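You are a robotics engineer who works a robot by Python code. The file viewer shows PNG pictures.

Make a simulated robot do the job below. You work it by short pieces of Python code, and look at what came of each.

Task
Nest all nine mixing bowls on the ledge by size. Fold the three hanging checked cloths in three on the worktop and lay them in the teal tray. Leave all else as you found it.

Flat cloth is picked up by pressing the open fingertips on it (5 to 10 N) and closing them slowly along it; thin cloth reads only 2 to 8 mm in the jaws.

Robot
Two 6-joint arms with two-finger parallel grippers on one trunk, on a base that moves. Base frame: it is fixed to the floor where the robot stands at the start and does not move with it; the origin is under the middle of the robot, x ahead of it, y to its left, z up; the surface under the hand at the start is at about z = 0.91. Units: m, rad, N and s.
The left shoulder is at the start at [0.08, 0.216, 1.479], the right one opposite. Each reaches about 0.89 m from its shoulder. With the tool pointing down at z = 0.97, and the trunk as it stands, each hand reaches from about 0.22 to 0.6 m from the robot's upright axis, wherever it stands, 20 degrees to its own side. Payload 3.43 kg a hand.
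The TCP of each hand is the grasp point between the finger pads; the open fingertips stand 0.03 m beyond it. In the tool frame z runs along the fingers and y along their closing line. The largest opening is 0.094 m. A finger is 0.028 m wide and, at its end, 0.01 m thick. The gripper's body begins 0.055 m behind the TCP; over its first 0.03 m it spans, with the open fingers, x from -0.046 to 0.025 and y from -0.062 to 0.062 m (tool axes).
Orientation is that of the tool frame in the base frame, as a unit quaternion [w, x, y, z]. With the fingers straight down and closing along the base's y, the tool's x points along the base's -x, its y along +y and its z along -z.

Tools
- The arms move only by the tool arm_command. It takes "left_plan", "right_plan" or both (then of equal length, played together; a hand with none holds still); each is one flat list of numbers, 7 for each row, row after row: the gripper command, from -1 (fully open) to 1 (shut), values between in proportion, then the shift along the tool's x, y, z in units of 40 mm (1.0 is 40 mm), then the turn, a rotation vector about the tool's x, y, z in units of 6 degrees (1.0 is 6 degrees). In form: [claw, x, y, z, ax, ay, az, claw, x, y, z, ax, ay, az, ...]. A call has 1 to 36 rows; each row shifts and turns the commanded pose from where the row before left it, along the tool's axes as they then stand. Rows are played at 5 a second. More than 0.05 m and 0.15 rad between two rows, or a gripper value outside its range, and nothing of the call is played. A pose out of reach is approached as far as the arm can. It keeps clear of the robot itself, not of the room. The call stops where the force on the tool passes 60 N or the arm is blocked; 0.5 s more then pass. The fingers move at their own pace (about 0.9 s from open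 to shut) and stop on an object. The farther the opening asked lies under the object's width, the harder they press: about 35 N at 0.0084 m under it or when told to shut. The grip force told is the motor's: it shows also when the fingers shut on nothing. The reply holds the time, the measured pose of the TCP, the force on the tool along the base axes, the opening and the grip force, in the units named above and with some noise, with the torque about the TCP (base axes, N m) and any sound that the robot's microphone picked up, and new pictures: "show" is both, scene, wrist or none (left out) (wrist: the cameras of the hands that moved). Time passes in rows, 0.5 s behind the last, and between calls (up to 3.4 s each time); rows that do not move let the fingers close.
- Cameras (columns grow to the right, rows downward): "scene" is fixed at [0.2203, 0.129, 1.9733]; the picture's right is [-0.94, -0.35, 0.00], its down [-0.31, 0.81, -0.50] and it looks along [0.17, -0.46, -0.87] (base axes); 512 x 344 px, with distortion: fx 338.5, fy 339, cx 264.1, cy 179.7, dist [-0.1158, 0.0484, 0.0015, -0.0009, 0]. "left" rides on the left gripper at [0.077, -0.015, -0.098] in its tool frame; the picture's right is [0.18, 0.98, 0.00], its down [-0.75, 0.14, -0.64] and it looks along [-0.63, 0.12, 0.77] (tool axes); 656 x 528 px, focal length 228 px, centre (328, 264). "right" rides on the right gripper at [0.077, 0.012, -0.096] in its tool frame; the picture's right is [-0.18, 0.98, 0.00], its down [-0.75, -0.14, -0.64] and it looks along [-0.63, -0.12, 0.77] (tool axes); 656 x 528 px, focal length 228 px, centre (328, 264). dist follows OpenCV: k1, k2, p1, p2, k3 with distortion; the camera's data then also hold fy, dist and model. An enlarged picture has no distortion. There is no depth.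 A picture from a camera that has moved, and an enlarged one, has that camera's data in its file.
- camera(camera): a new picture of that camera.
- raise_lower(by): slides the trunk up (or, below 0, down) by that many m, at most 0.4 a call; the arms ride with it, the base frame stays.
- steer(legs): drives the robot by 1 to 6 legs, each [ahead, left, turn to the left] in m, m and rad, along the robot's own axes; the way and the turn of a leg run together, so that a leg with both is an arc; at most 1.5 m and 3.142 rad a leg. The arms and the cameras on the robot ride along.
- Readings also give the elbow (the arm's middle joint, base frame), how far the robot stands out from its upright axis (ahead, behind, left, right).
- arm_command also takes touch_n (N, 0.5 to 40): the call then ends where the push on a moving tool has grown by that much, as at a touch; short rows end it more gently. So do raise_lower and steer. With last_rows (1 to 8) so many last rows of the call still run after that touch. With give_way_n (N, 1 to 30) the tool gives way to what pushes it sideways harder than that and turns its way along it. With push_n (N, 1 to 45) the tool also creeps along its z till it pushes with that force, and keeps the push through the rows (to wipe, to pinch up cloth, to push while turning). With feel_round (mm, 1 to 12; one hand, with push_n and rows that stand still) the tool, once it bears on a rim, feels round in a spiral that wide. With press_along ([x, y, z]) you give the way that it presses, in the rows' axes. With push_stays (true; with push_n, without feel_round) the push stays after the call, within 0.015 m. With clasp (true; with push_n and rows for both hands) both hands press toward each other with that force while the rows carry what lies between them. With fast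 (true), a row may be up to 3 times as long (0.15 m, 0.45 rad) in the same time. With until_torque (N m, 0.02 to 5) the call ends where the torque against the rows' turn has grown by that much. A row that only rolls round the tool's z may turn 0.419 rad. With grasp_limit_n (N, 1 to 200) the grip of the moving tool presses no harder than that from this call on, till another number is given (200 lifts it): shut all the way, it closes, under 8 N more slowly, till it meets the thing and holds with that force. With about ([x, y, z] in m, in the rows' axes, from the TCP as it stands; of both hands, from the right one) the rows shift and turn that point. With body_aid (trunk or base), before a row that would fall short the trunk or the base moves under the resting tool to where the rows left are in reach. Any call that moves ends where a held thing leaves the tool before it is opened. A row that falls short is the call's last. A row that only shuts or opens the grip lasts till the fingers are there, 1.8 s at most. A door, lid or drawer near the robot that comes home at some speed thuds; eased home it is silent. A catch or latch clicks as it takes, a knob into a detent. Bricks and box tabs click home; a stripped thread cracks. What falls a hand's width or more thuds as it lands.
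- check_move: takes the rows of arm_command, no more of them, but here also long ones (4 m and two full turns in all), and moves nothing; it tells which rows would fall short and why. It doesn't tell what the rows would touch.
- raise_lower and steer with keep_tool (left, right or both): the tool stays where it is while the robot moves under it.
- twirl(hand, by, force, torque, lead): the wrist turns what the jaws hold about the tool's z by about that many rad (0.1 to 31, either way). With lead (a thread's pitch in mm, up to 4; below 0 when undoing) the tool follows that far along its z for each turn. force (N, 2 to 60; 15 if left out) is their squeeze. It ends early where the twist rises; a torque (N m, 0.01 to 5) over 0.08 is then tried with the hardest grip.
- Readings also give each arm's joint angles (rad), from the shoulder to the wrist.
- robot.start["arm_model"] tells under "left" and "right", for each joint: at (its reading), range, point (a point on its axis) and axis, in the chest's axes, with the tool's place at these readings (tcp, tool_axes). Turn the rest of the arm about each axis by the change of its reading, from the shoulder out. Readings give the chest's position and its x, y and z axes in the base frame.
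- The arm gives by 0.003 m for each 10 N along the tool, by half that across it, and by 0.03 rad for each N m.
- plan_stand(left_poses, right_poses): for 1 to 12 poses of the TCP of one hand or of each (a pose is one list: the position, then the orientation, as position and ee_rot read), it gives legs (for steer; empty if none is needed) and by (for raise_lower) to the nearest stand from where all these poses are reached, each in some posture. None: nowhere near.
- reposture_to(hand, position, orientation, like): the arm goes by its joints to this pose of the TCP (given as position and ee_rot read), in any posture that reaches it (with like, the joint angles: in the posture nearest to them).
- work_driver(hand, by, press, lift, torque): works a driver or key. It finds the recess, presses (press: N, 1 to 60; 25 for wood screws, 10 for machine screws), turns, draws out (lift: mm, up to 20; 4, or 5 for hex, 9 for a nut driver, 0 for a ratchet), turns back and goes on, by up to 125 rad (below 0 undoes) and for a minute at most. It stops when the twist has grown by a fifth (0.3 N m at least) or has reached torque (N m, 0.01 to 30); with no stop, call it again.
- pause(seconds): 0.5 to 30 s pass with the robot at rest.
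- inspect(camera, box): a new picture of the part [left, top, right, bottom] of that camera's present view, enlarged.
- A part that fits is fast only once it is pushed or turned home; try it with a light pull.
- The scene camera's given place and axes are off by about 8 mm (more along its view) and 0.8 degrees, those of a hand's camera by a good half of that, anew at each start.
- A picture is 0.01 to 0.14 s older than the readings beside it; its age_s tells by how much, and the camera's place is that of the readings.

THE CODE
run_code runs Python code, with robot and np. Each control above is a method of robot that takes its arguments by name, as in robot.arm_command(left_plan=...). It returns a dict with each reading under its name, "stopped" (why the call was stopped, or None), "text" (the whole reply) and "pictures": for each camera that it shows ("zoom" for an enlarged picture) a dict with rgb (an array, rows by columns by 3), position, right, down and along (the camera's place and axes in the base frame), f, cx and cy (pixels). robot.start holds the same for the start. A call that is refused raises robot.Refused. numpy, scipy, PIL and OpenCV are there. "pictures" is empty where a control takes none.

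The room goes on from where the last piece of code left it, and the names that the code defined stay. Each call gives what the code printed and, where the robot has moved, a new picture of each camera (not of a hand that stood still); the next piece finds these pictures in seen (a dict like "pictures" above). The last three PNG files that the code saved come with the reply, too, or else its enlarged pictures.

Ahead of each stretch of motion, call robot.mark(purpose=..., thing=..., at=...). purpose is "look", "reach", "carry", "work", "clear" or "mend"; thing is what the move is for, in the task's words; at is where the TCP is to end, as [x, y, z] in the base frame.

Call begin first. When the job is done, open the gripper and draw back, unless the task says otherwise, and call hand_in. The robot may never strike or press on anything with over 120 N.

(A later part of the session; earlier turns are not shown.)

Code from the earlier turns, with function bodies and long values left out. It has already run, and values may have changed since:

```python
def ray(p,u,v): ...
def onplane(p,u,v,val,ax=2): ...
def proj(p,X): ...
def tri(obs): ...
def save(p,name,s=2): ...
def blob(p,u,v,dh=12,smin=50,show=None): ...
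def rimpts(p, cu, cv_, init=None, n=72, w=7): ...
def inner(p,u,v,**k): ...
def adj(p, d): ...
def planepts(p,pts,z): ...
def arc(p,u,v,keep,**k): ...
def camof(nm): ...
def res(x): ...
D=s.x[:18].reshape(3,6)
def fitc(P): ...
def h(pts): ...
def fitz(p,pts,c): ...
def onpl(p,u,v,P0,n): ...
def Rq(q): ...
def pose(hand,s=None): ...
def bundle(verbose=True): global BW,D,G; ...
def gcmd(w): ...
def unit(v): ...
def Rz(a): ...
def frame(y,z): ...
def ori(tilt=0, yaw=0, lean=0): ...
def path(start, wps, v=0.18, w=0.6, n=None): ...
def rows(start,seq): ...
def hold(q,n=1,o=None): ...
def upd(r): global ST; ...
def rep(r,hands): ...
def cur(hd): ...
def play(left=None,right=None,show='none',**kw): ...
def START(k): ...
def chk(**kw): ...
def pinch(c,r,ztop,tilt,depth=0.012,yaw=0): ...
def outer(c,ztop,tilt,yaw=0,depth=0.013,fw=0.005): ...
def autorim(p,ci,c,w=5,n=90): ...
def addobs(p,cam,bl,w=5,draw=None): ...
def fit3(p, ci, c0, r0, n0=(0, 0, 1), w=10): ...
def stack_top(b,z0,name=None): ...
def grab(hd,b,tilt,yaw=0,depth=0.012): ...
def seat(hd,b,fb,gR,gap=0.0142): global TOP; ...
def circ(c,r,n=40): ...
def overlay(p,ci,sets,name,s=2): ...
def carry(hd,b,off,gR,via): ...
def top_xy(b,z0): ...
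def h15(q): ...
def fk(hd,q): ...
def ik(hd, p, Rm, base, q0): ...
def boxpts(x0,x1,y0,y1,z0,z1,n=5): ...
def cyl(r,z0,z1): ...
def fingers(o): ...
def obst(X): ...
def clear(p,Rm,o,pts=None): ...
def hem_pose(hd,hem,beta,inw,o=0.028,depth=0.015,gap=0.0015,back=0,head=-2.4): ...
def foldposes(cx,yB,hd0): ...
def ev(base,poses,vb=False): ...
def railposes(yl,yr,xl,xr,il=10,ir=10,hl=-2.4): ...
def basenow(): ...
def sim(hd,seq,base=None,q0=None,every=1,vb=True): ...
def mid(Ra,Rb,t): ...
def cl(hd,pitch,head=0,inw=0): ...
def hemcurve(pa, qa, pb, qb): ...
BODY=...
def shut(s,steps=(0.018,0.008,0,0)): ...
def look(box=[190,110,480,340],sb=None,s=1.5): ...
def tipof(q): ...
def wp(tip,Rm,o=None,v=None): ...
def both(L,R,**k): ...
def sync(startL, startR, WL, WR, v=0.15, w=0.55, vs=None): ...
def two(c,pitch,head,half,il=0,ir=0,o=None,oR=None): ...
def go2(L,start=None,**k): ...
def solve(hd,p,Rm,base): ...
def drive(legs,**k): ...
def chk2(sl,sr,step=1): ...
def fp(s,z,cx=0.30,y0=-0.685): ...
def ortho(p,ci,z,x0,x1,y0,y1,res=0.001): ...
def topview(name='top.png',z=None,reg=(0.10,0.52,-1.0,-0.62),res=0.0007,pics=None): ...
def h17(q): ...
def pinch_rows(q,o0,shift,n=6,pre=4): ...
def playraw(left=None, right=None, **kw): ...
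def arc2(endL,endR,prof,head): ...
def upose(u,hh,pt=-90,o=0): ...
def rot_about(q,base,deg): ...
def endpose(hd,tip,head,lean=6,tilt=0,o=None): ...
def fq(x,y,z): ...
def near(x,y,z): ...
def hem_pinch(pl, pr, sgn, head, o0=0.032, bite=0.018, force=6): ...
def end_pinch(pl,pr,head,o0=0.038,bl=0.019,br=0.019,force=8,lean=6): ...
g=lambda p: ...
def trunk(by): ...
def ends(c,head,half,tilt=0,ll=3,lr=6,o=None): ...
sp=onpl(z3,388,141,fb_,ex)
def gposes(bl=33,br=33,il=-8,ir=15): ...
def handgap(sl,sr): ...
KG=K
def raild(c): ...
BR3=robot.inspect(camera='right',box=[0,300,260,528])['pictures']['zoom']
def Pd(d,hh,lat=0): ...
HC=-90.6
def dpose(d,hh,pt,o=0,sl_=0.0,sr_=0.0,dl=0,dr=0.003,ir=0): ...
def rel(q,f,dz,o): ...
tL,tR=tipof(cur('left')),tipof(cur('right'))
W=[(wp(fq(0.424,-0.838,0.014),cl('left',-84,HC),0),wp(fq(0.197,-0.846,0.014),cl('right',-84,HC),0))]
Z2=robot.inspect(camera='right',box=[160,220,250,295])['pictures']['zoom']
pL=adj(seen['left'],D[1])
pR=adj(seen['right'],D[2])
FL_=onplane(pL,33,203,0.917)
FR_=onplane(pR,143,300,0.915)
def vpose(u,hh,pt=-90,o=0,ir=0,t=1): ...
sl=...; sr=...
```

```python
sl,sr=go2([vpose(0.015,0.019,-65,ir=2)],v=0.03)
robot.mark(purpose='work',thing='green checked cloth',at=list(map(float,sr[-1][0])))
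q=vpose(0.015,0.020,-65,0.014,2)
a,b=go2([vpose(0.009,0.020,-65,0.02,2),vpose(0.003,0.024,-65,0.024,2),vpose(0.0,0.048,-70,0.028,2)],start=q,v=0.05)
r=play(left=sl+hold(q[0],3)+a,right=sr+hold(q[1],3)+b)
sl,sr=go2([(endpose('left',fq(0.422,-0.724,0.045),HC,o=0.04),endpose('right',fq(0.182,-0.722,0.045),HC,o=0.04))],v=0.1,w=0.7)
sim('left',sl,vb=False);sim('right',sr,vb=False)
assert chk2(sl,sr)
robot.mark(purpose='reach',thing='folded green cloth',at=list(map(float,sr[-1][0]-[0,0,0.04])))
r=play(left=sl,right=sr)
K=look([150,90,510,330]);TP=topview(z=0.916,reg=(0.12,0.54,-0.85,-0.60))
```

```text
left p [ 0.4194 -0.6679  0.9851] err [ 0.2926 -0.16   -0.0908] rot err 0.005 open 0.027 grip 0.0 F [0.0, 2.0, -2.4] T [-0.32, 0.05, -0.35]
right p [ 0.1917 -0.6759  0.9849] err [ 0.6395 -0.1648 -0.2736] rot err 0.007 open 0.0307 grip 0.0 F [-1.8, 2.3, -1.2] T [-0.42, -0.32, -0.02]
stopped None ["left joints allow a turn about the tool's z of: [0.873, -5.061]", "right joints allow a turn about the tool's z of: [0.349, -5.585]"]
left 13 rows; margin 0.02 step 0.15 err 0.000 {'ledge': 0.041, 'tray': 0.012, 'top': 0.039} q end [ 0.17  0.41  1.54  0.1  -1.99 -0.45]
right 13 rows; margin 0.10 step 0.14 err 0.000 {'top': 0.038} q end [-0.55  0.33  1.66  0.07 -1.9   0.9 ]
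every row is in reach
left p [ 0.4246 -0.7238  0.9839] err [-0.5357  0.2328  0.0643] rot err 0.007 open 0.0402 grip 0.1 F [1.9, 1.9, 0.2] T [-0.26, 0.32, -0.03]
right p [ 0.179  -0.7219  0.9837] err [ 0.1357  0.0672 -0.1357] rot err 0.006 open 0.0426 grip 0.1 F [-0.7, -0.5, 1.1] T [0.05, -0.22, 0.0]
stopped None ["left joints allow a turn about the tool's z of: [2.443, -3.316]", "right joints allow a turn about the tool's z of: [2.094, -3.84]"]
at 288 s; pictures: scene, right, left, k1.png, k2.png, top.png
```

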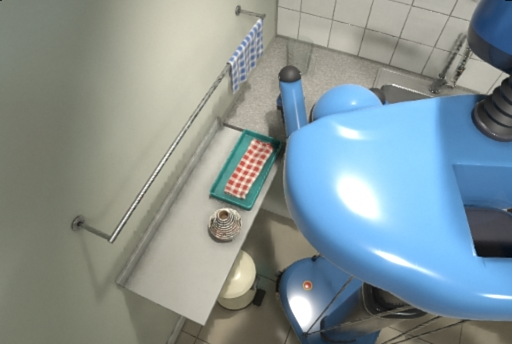

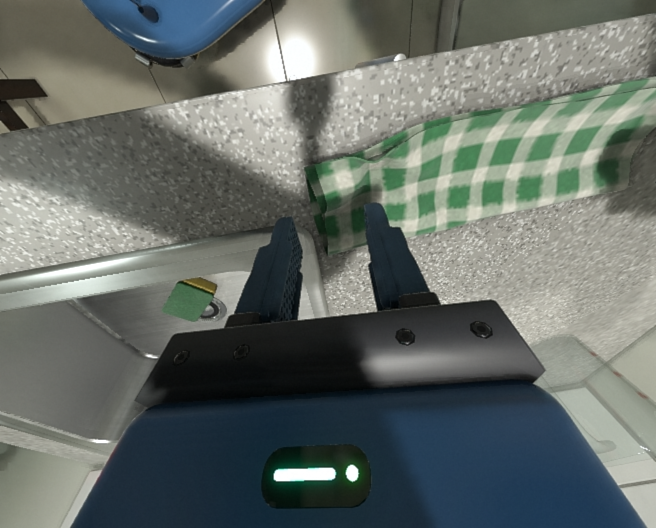

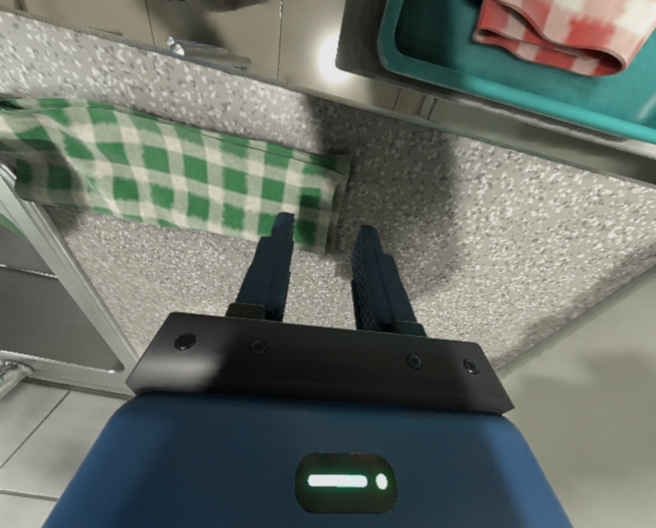

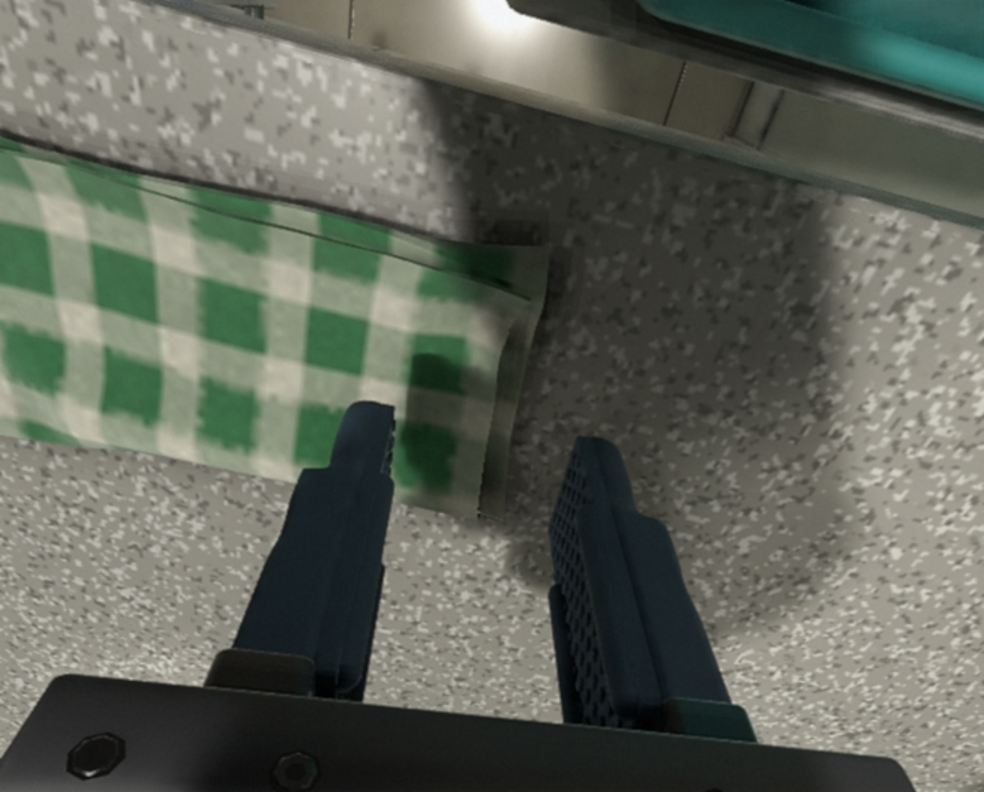

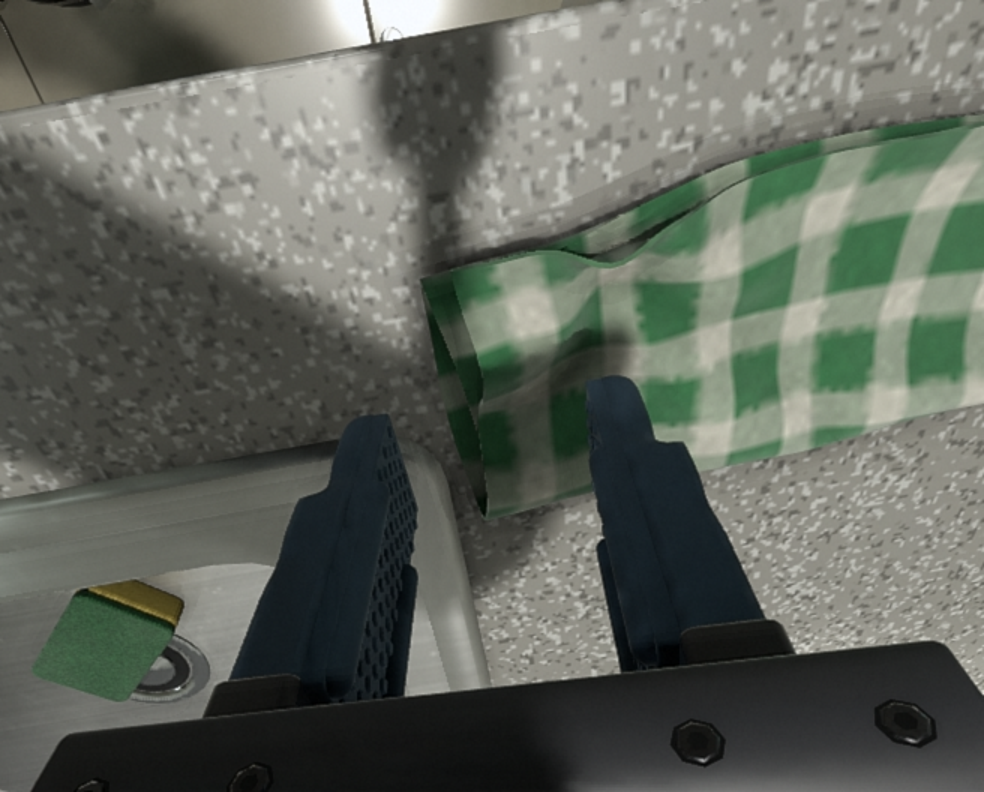

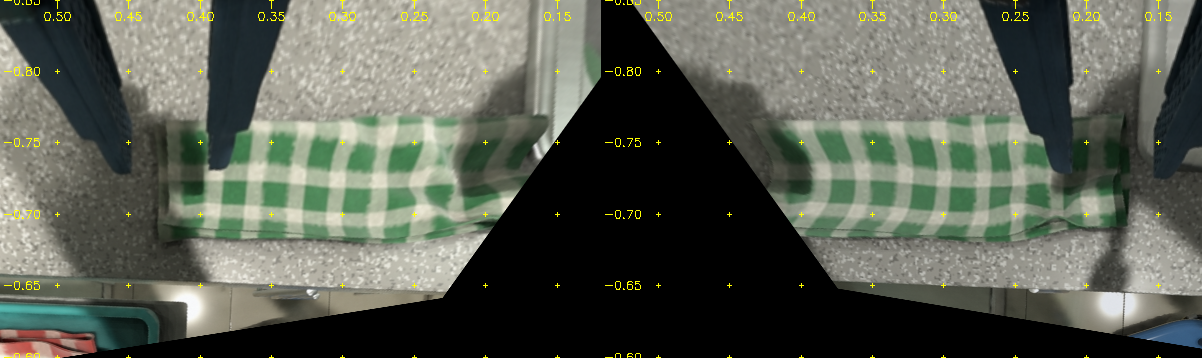

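```python
k1,k2=adj(K[0],D[1]),adj(K[1],D[2])
EL=onplane(k1,*h15([522,390]),0.915);ER=onplane(k2,*h15([452,360]),0.914)
print(EL,ER,'rim',[np.round(onplane(k2,*h15(q),0.911),3) for q in([335,442],[415,448],[440,480],[455,530])])
HE=-90.5
pl=np.array([EL[0],-0.724,0]);pr=np.array([ER[0],-0.720,0])
robot.mark(purpose='reach',thing='folded green cloth',at=[float(pr[0]),float(pr[1]),0.942])
r=end_pinch(pl,pr,HE,o0=0.036,bl=0.026,br=0.026,force=9,lean=5)
K=look([200,120,460,320])
```

```text
[ 0.4299 -0.7189  0.915 ] [ 0.1751 -0.7154  0.914 ] rim [array([ 0.135, -0.734,  0.911]), array([ 0.158, -0.742,  0.911]), array([ 0.162, -0.755,  0.911]), array([ 0.163, -0.777,  0.911])]
every row is in reach
left p [ 0.4247 -0.7244  0.9503] err [ 0.1829 -0.447   0.4142] rot err 0.009 open 0.0362 grip 0.1 F [0.3, 1.8, -0.5] T [-0.19, 0.1, -0.02]
right p [ 0.1805 -0.72    0.9501] err [0.0592 0.047  0.2142] rot err 0.007 open 0.0366 grip 0.1 F [-1.7, 0.9, -0.2] T [-0.27, -0.2, 0.08]
stopped None ["left joints allow a turn about the tool's z of: [2.443, -3.316]", "right joints allow a turn about the tool's z of: [2.094, -3.84]"]
left p [ 0.4071 -0.7239  0.943 ] err [-0.9178 -0.091  -6.8858] rot err 0.006 open 0.0029 grip 32.2 F [2.8, 0.9, 8.5] T [-0.04, 0.08, 0.09]
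right p [ 0.197  -0.7198  0.942 ] err [ 0.0598  0.391  -7.8858] rot err 0.012 open 0.0066 grip 4.0 F [-2.8, 0.1, 9.3] T [0.09, -0.03, 0.01]
stopped None ["left joints allow a turn about the tool's z of: [2.443, -3.316]", "right joints allow a turn about the tool's z of: [2.094, -3.84]"]
[ 0.4046 -0.724   0.9131] [ 0.1999 -0.72    0.9121]
left p [ 0.413  -0.7241  0.9689] err [-0.0998 -0.1476 -4.1   ] rot err 0.009 open 0.0027 grip 31.3 F [-1.2, 1.3, -1.7] T [-0.08, 0.27, -0.02]
right p [ 0.1928 -0.7203  0.9682] err [ 1.7998 -0.5524 -3.8   ] rot err 0.000 open 0.0034 grip 34.4 F [0.0, -0.7, -1.2] T [0.04, -0.35, 0.04]
stopped None ["left joints allow a turn about the tool's z of: [2.443, -3.316]", "right joints allow a turn about the tool's z of: [2.094, -3.84]"]
at 294 s; pictures: scene, right, left, k1.png, k2.png
```

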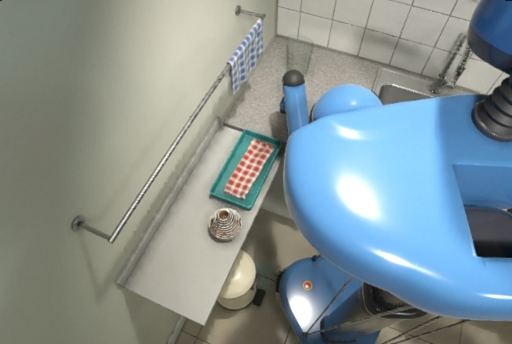

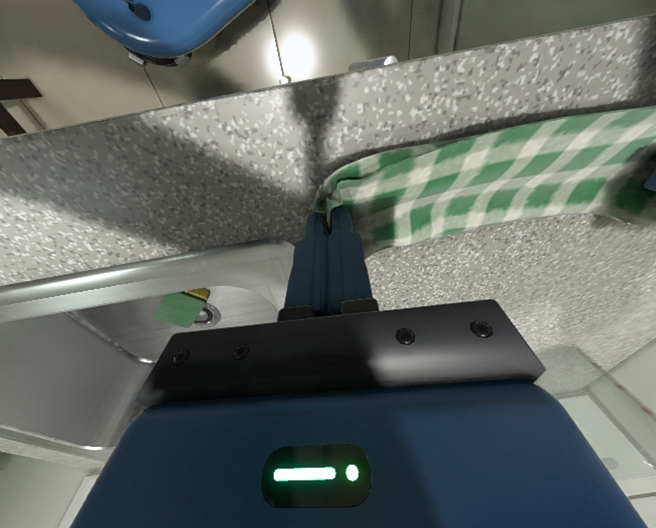

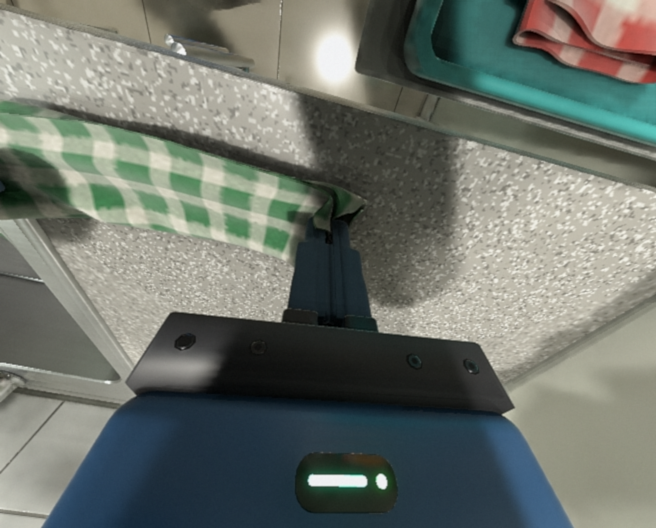

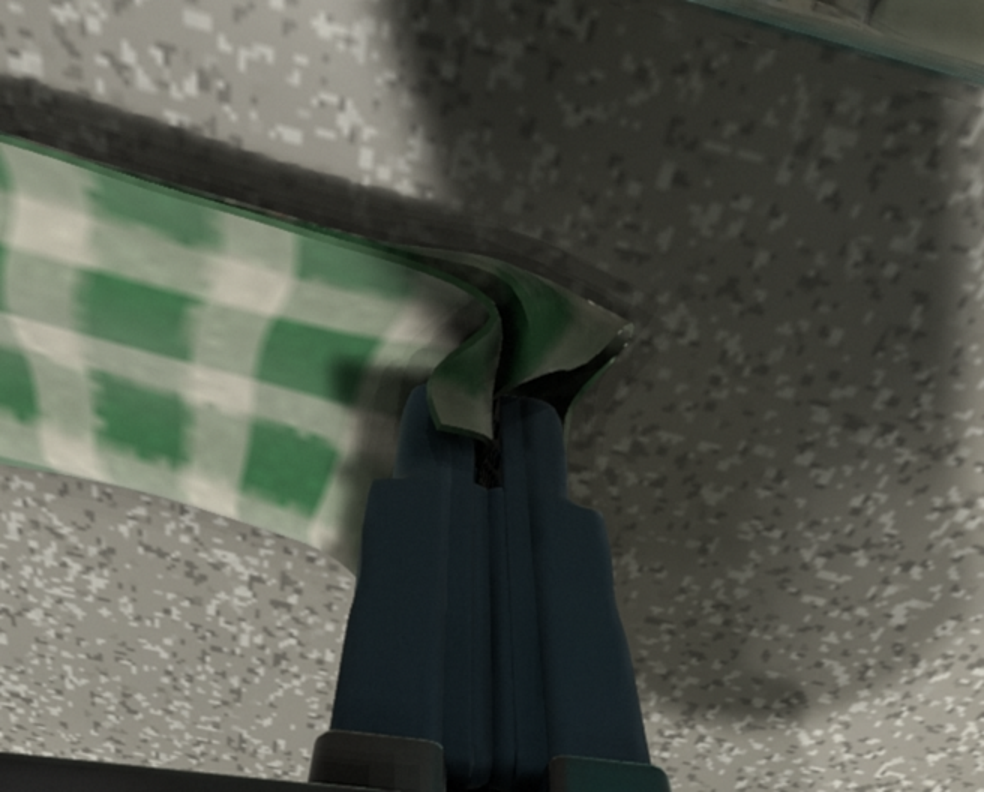

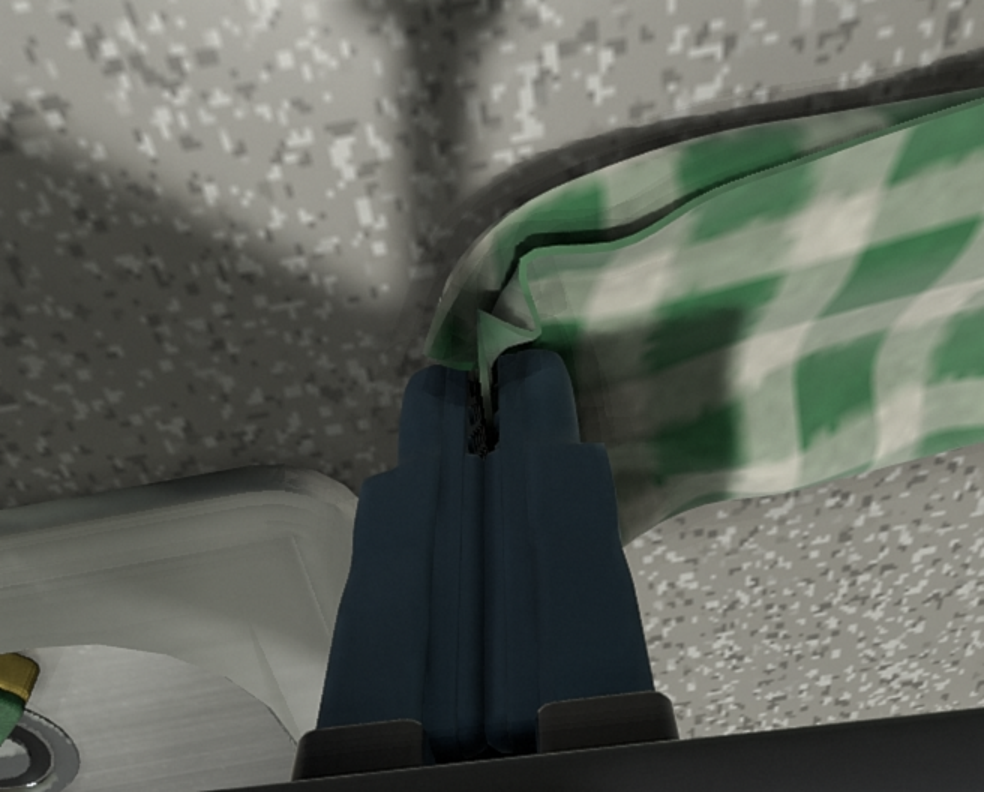

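```python
robot.mark(purpose='carry',thing='folded green cloth',at=[0.51,-0.6,0.97])
r=trunk(0.078)
K=[robot.inspect(camera='left',box=[0,60,400,330])['pictures']['zoom'],robot.inspect(camera='right',box=[256,40,656,310])['pictures']['zoom']];save(K[0],'k1.png',1.5);save(K[1],'k2.png',1.5)
print(np.linalg.norm(tipof(cur('left'))-tipof(cur('right'))))
```

```text
None [ -0.0093  -0.2833 -72.1992   1.5031] [ 0.4102 -0.7236  1.016 ] [ 0.1955 -0.7198  1.0155] 0.0027 0.0034
0.2147153704120795
at 296 s; pictures: scene, right, left, k1.png, k2.png
```

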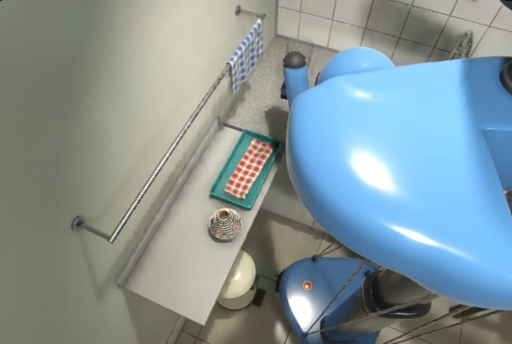

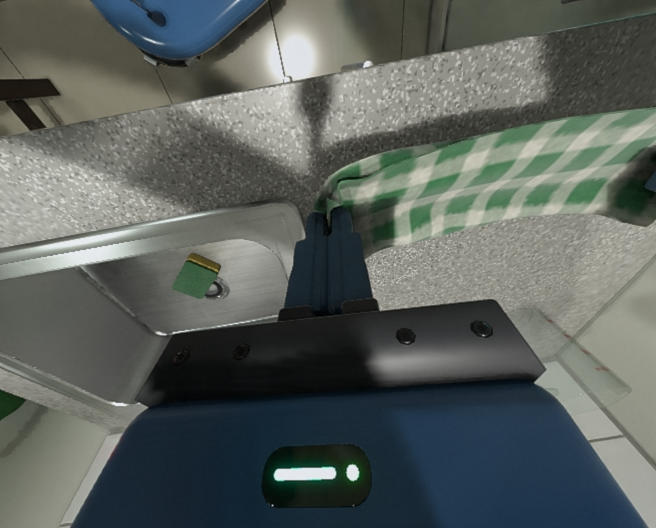

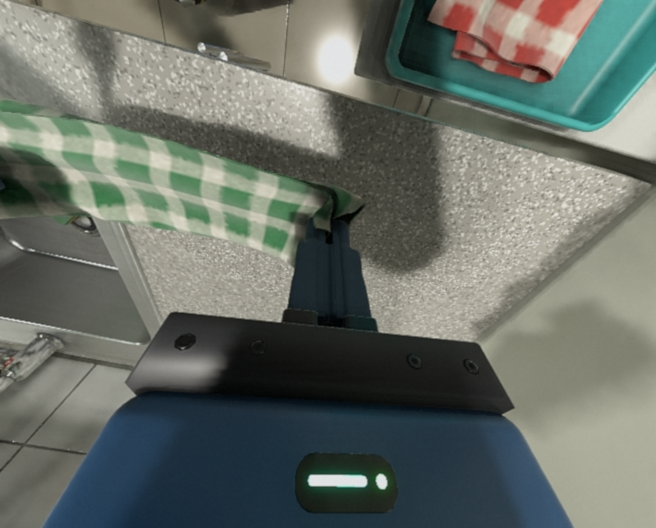

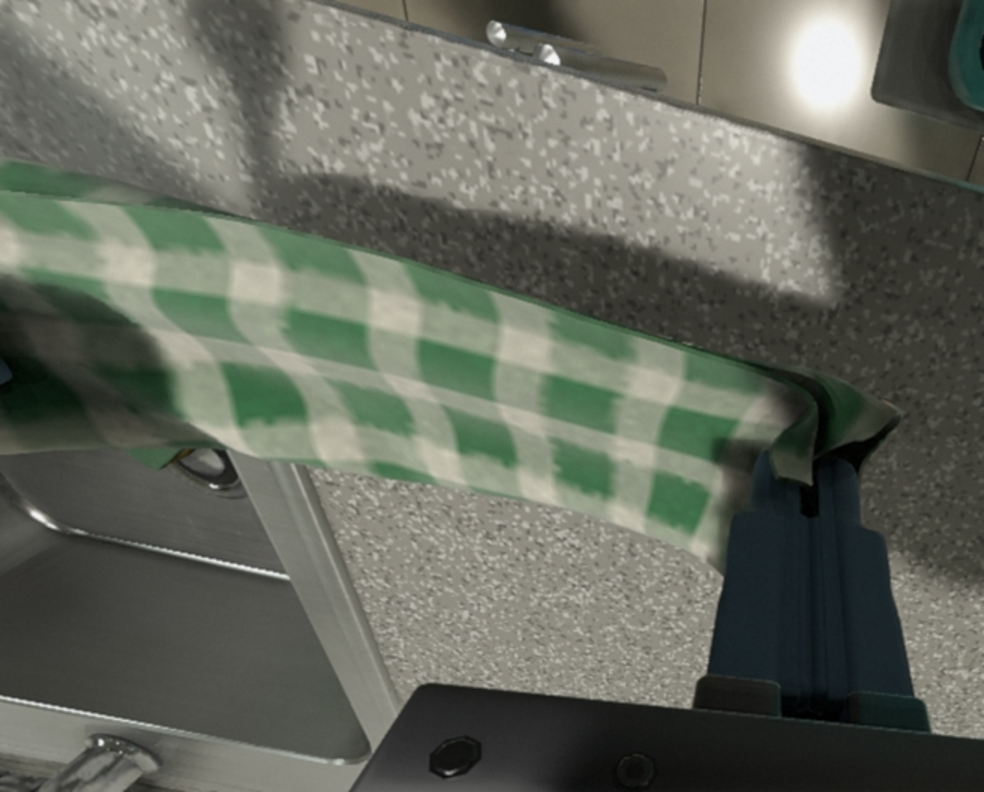

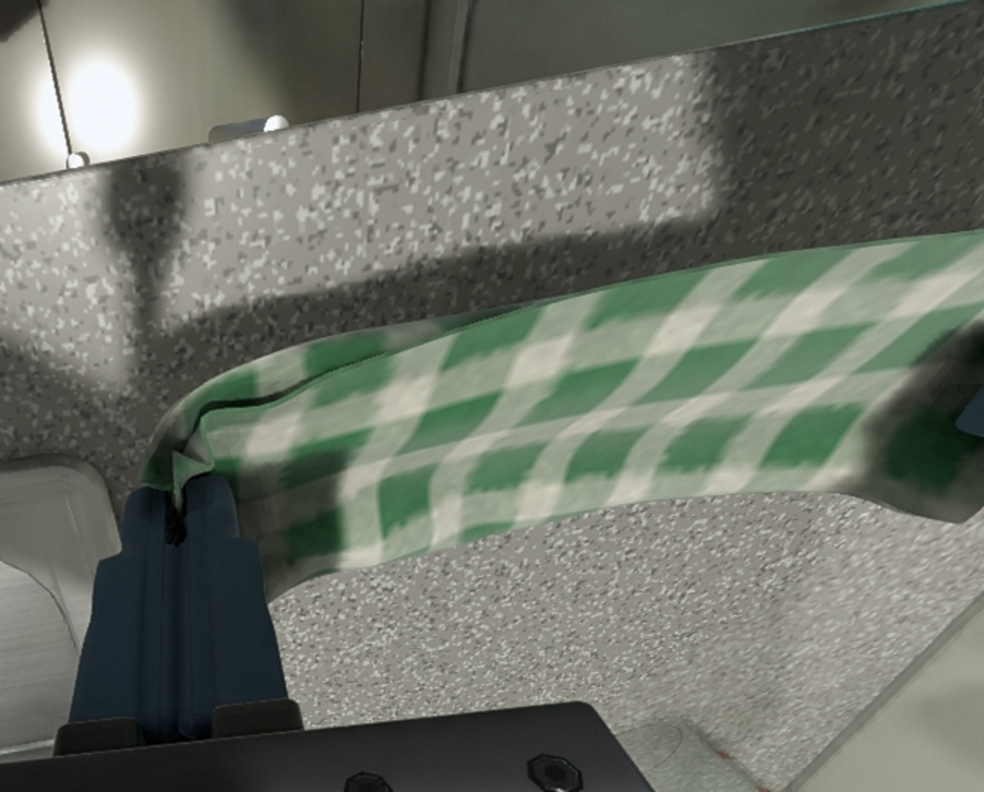

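```python
BS=robot.inspect(camera='scene',box=[205,15,295,100])['pictures']['zoom'];save(g(BS),'k3.png',2)
bs=adj(BS,D[0]);br3=adj(BR3,D[2])
print(np.round((proj(bs,[[0.602,-0.6025,1.162],[0.589,-0.848,1.144]])+0.25)*2))
```

```text
[[380. 647.]
 [606. 328.]]
at 296 s; pictures: k3.png
```

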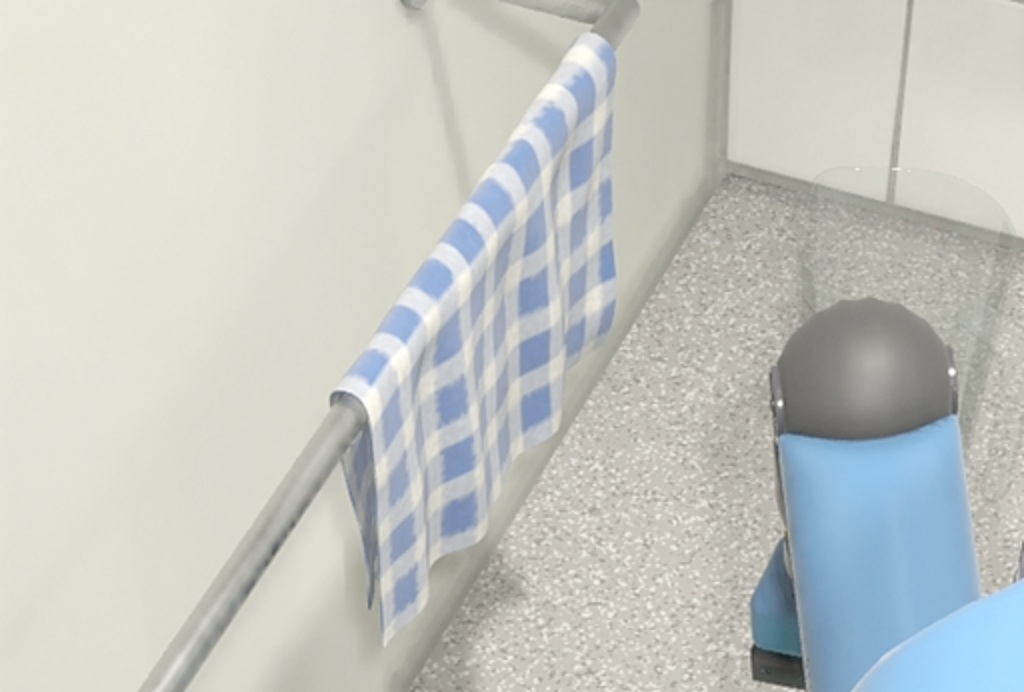

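```python
print('far',tri([(bs,*h([612,336])),(br3,*h15([220,737]))]))
kg2=adj(KG[1],D[2])
print('near',tri([(bs,*h([385,646])),(kg2,*h15([489,605]))]))
print('back near on planes',[np.round(onplane(bs,*h([370,609]),x,0),4) for x in(0.608,0.612,0.616)])
SH=h([[385,646],[410,620],[428,598],[428,565],[450,552],[483,537],[490,500],[505,475],[525,450],[557,432],[562,385],[580,358],[603,345],[612,336]])
hemcurve(br3,h15([[0,227],[50,258],[55,300],[47,370],[85,430],[133,500],[140,590],[160,615],[205,620],[215,660],[218,700]]),bs,SH)
BLn=np.array([0.600,-0.618,1.162]);BRf=np.array([0.585,-0.825,1.16])
def bposes(bl=33,br=33,il=0,ir=10):
    out=[]
    for hd,H_,b_,i_ in(('left',BLn,bl,il),('right',BRf,br,ir)):
        p,Rm=hem_pose(hd,H_,b_,i_,depth=0.018,gap=0.002);out.append(('grasp',hd,p+0.03*Rm[:,2],Rm))
    a,b=ends((0.514,-0.493,0.94),-2.4,0.108,0,0,0)
    return out+[('tray','left',tipof(a),a[1]),('tray','right',tipof(b),b[1])]
B=basenow()
for hdg in(-22,-30,-38):
  for cz in(1.503,1.43):
    print('---',hdg,cz);ev((B[0],B[1],hdg,cz),bposes(),True)
```

```text
far (array([ 0.5832, -0.8366,  1.1466]), [0.0028882155135239104, 0.002888215513523703])
near (array([ 0.601 , -0.6025,  1.1618]), [0.0014130568981433132, 0.001413056898143547])
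back near on planes [array([ 0.608 , -0.6088,  1.1762]), array([ 0.612 , -0.6165,  1.1678]), array([ 0.616 , -0.6241,  1.1593])]
   [ 0.5936 -0.6355  1.1622] 0.0001
   [ 0.5999 -0.652   1.1624] 0.0001
   [ 0.598  -0.6646  1.1597] 0.0000
   [ 0.5902 -0.6817  1.1561] 0.0001
   [ 0.5938 -0.7078  1.1524] 0.0001
   [ 0.5928 -0.7374  1.153 ] 0.0001
   [ 0.5855 -0.7651  1.1486] 0.0000
   [ 0.5874 -0.7795  1.1474] 0.0002
   [ 0.5903 -0.7912  1.1526] 0.0001
   [ 0.5929 -0.8118  1.1469] 0.0001
   [ 0.5937 -0.8299  1.1409] 0.0001
--- -22 1.503
grasp left -0.13 [-0.69  0.8   0.    0.22 -2.32 -1.4   0.75] elb [ 0.28 -0.36  1.28] wr [ 0.4  -0.58  1.08] tray 0.068 arm-tray 0.091
grasp right -0.06 [ 0.31  0.77  0.    0.22  2.43 -1.36 -0.98] elb [ 0.2  -0.69  1.27] wr [ 0.39 -0.85  1.07] rail 0.071 arm-top 0.104
tray left 0.30 [-0.25  0.3   0.    1.41  0.   -1.71  0.59] elb [ 0.26 -0.2   1.17] wr [ 0.52 -0.39  1.18] tray 0.002 arm-rail 0.083
tray right 0.43 [-0.22  0.53  0.    1.05  0.   -1.58 -0.12] elb [ 0.2  -0.55  1.21] wr [ 0.51 -0.6   1.18] tray 0.002 arm-rail 0.083
--- -22 1.43
grasp left 0.45 [-0.69  0.75  0.    0.49 -2.31 -1.34  0.58] elb [ 0.28 -0.36  1.19] wr [ 0.41 -0.61  1.05] arm-tray 0.065 arm-tray 0.065
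grasp right 0.51 [ 0.31  0.6   0.    0.78  2.35 -1.12 -0.71] elb [ 0.16 -0.66  1.15] wr [ 0.4  -0.86  1.05] rail 0.071 arm-top 0.092
tray left 0.08 [-0.25  0.33  0.    1.6   0.   -1.93  0.59] elb [ 0.27 -0.2   1.1 ] wr [ 0.52 -0.39  1.18] tray 0.002 arm-rail 0.083
tray right 0.20 [-0.22  0.53  0.    1.28  0.   -1.81 -0.12] elb [ 0.2  -0.55  1.14] wr [ 0.51 -0.6   1.18] tray 0.002 arm-rail 0.083
--- -30 1.503
grasp left -0.05 [-0.57  0.77  0.    0.22 -2.32 -1.49  0.76] elb [ 0.3  -0.38  1.27] wr [ 0.41 -0.6   1.06] tray 0.068 arm-tray 0.074
grasp right -0.14 [ 0.14  0.8   0.    0.22  2.45 -1.27 -0.99] elb [ 0.18 -0.68  1.28] wr [ 0.38 -0.84  1.08] rail 0.071 arm-top 0.118
tray left 0.26 [-0.09  0.21  0.    1.54 -0.   -1.75  0.57] elb [ 0.26 -0.2   1.16] wr [ 0.52 -0.39  1.18] tray 0.002 arm-rail 0.083
tray right 0.53 [-0.36  0.66  0.    0.82  0.   -1.48 -0.12] elb [ 0.2  -0.55  1.24] wr [ 0.51 -0.6   1.18] tray 0.002 arm-rail 0.083
--- -30 1.43
grasp left 0.60 [-0.57  0.57  0.    0.83 -2.27 -1.25  0.45] elb [ 0.27 -0.34  1.14] wr [ 0.41 -0.61  1.05] arm-tray 0.065 arm-tray 0.065
grasp right 0.41 [ 0.14  0.78  0.    0.44  2.42 -1.21 -0.85] elb [ 0.17 -0.68  1.2 ] wr [ 0.4  -0.86  1.05] rail 0.071 arm-top 0.092
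tray left 0.04 [-0.09  0.24  0.    1.72 -0.   -1.97  0.57] elb [ 0.27 -0.21  1.09] wr [ 0.52 -0.39  1.18] tray 0.002 arm-rail 0.083
tray right 0.28 [-0.36  0.64  0.    1.09  0.   -1.73 -0.12] elb [ 0.19 -0.55  1.16] wr [ 0.51 -0.6   1.18] tray 0.002 arm-rail 0.083
--- -38 1.503
grasp left 0.54 [-0.44  0.57  0.    0.58 -2.31 -1.42  0.64] elb [ 0.29 -0.37  1.22] wr [ 0.41 -0.61  1.05] arm-tray 0.065 arm-tray 0.065
grasp right -0.22 [-0.03  0.83  0.    0.22  2.46 -1.17 -0.98] elb [ 0.16 -0.68  1.29] wr [ 0.36 -0.83  1.1 ] rail 0.071 arm-top 0.133
tray left 0.24 [ 0.07  0.12  0.    1.65 -0.   -1.77  0.55] elb [ 0.25 -0.21  1.15] wr [ 0.52 -0.39  1.18] tray 0.002 arm-rail 0.083
tray right 0.36 [-0.5   0.88  0.    0.4   0.   -1.28 -0.12] elb [ 0.22 -0.55  1.3 ] wr [ 0.51 -0.6   1.18] tray 0.002 arm-rail 0.083
--- -38 1.43
grasp left 0.62 [-0.44  0.44  0.    1.04 -2.24 -1.2   0.37] elb [ 0.27 -0.33  1.12] wr [ 0.41 -0.61  1.05] arm-tray 0.065 arm-tray 0.065
grasp right -0.07 [-0.03  0.91  0.    0.22  2.45 -1.22 -0.93] elb [ 0.17 -0.69  1.24] wr [ 0.39 -0.85  1.07] rail 0.071 arm-top 0.104
tray left 0.01 [ 0.07  0.16  0.    1.83 -0.   -1.99  0.55] elb [ 0.27 -0.22  1.08] wr [ 0.52 -0.39  1.17] tray 0.002 arm-rail 0.083
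tray right 0.38 [-0.5   0.77  0.    0.86  0.   -1.63 -0.12] elb [ 0.19 -0.55  1.19] wr [ 0.51 -0.6   1.18] tray 0.002 arm-rail 0.083
at 296 s; pictures: none, as the robot has not moved
```

```python
B0=basenow();HT=-24;dturn=HT-B0[2]
tgt=ends((0.50,-0.50,1.025),-10,0.1075,8,5,5)
pre=[rot_about(q,B0,-dturn) for q in tgt];print(tipof(pre[0]),tipof(pre[1]))
sl,sr=go2([tuple(pre)],v=0.11,w=0.45)
ql=sim('left',sl,vb=False);qr=sim('right',sr,vb=False)
print([round(float(np.linalg.norm(tipof(a)-tipof(b))),3) for a,b in zip(sl,sr)])
for hd,q,qq in(('left',sl[-1],ql),('right',sr[-1],qr)):
    for d in(dturn*0.6,dturn*0.8,dturn): sim(hd,[rot_about(q,B0,d)],(B0[0],B0[1],B0[2]+d,B0[3]),qq,vb=False)
X=np.vstack([BODY,fingers(0.003)])@sr[-1][1].T+sr[-1][0];dmin=np.linalg.norm(X[:,:2]-sp[:2],axis=1).min();print(dmin)
assert dmin>0.05 and chk2(sl,sr)
robot.mark(purpose='carry',thing='folded green cloth',at=[0.505,-0.593,0.967])
r=play(left=sl,right=sr)
r=drive([[0,0,np.radians(dturn)]])
TP=topview(z=0.938,reg=(0.38,0.68,-0.70,-0.28))
```

```text
[ 0.26   -0.7508  1.025 ] [ 0.0773 -0.8641  1.025 ]
left 10 rows; margin 0.06 step 0.10 err 0.000 {} q end [-0.22  0.22  1.78  0.02 -1.84  0.47]
right 10 rows; margin 0.16 step 0.10 err 0.000 {} q end [-0.19  0.39  1.54  0.1  -1.79 -0.02]
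[0.213, 0.21, 0.208, 0.207, 0.206, 0.207, 0.208, 0.21, 0.213, 0.215]
left 1 rows; margin 0.17 step 0.00 err 0.000 {} q end [-0.22  0.22  1.78  0.02 -1.84  0.47]
left 1 rows; margin 0.17 step 0.00 err 0.000 {} q end [-0.22  0.22  1.78  0.02 -1.84  0.47]
left 1 rows; margin 0.17 step 0.00 err 0.000 {} q end [-0.22  0.22  1.78  0.02 -1.84  0.47]
right 1 rows; margin 0.22 step 0.00 err 0.000 {} q end [-0.19  0.39  1.54  0.1  -1.79 -0.02]
right 1 rows; margin 0.22 step 0.00 err 0.000 {} q end [-0.19  0.39  1.54  0.1  -1.79 -0.02]
right 1 rows; margin 0.22 step 0.00 err 0.000 {} q end [-0.19  0.39  1.54  0.1  -1.79 -0.02]
0.15616529760684056
every row is in reach
left p [ 0.2596 -0.7456  1.0543] err [-0.3904  0.2443 -0.295 ] rot err 0.007 open 0.0027 grip 32.0 F [0.3, -0.4, 0.6] T [-0.2, 0.31, -0.09]
right p [ 0.0718 -0.8618  1.0552] err [-1.064   0.0711  0.605 ] rot err 0.007 open 0.0034 grip 34.9 F [0.8, -0.5, 0.7] T [0.25, -0.12, -0.03]
stopped None ["left joints allow a turn about the tool's z of: [3.316, -2.443]", "right joints allow a turn about the tool's z of: [2.967, -2.967]"]
None [-0.0087, -0.2815, -0.448] [ -0.0085  -0.2825 -25.4555   1.5031] [ 0.5123 -0.4032  1.0543] [ 0.4682 -0.6196  1.0552] 0.0027 0.0034
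['stands out: [0.62, 0.39, 0.37, 0.33]']
at 300 s; pictures: scene, right, left, top.png
```

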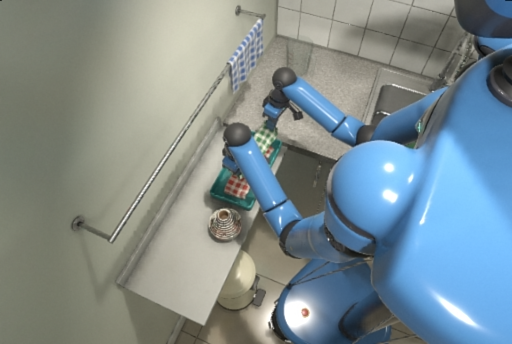

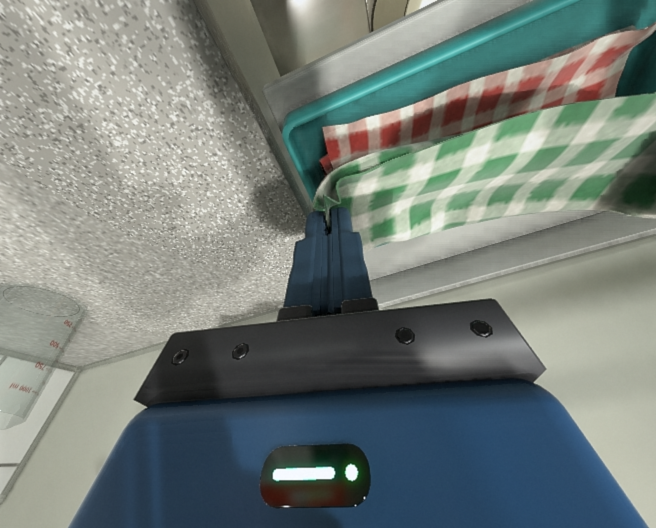

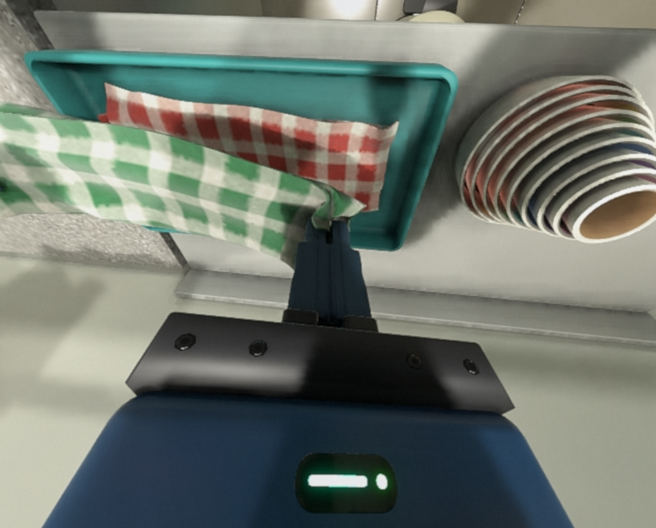

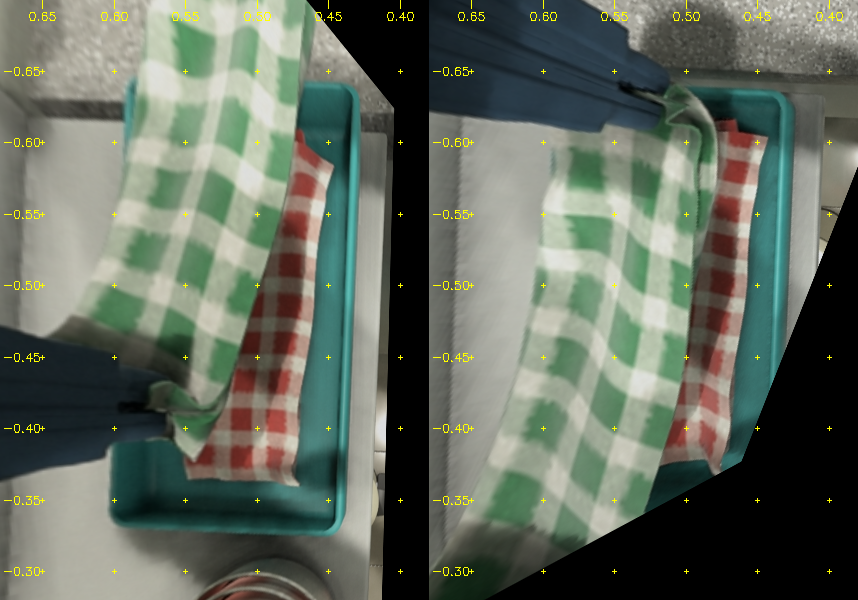

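```python
sl,sr=go2([ends((0.508,-0.488,0.99),-4.2,0.1078,3,3,3),ends((0.508,-0.488,0.937),-4.2,0.1085,0,0,0)],v=0.06)
assert chk2(sl,sr)
robot.mark(purpose='carry',thing='folded green cloth',at=list(map(float,sr[-1][0])))
r=play(left=sl,right=sr)
K=[robot.inspect(camera='left',box=[60,90,440,350])['pictures']['zoom'],robot.inspect(camera='right',box=[230,70,610,330])['pictures']['zoom']];save(g(K[0]),'k1.png',1.5);save(g(K[1]),'k2.png',1.5)
```

```text
every row is in reach
left p [ 0.5161 -0.3808  0.9666] err [ 0.1537 -1.0086 -0.4   ] rot err 0.009 open 0.0027 grip 32.2 F [0.2, -0.4, 0.3] T [-0.3, 0.02, 0.13]
right p [ 0.5    -0.5964  0.9666] err [-0.0537 -0.1914 -0.4   ] rot err 0.007 open 0.0034 grip 34.5 F [1.9, -1.2, 0.9] T [0.56, 0.27, -0.02]
stopped None ["left joints allow a turn about the tool's z of: [3.491, -2.443]", "right joints allow a turn about the tool's z of: [2.967, -2.793]"]
at 303 s; pictures: scene, right, left, k1.png, k2.png
```

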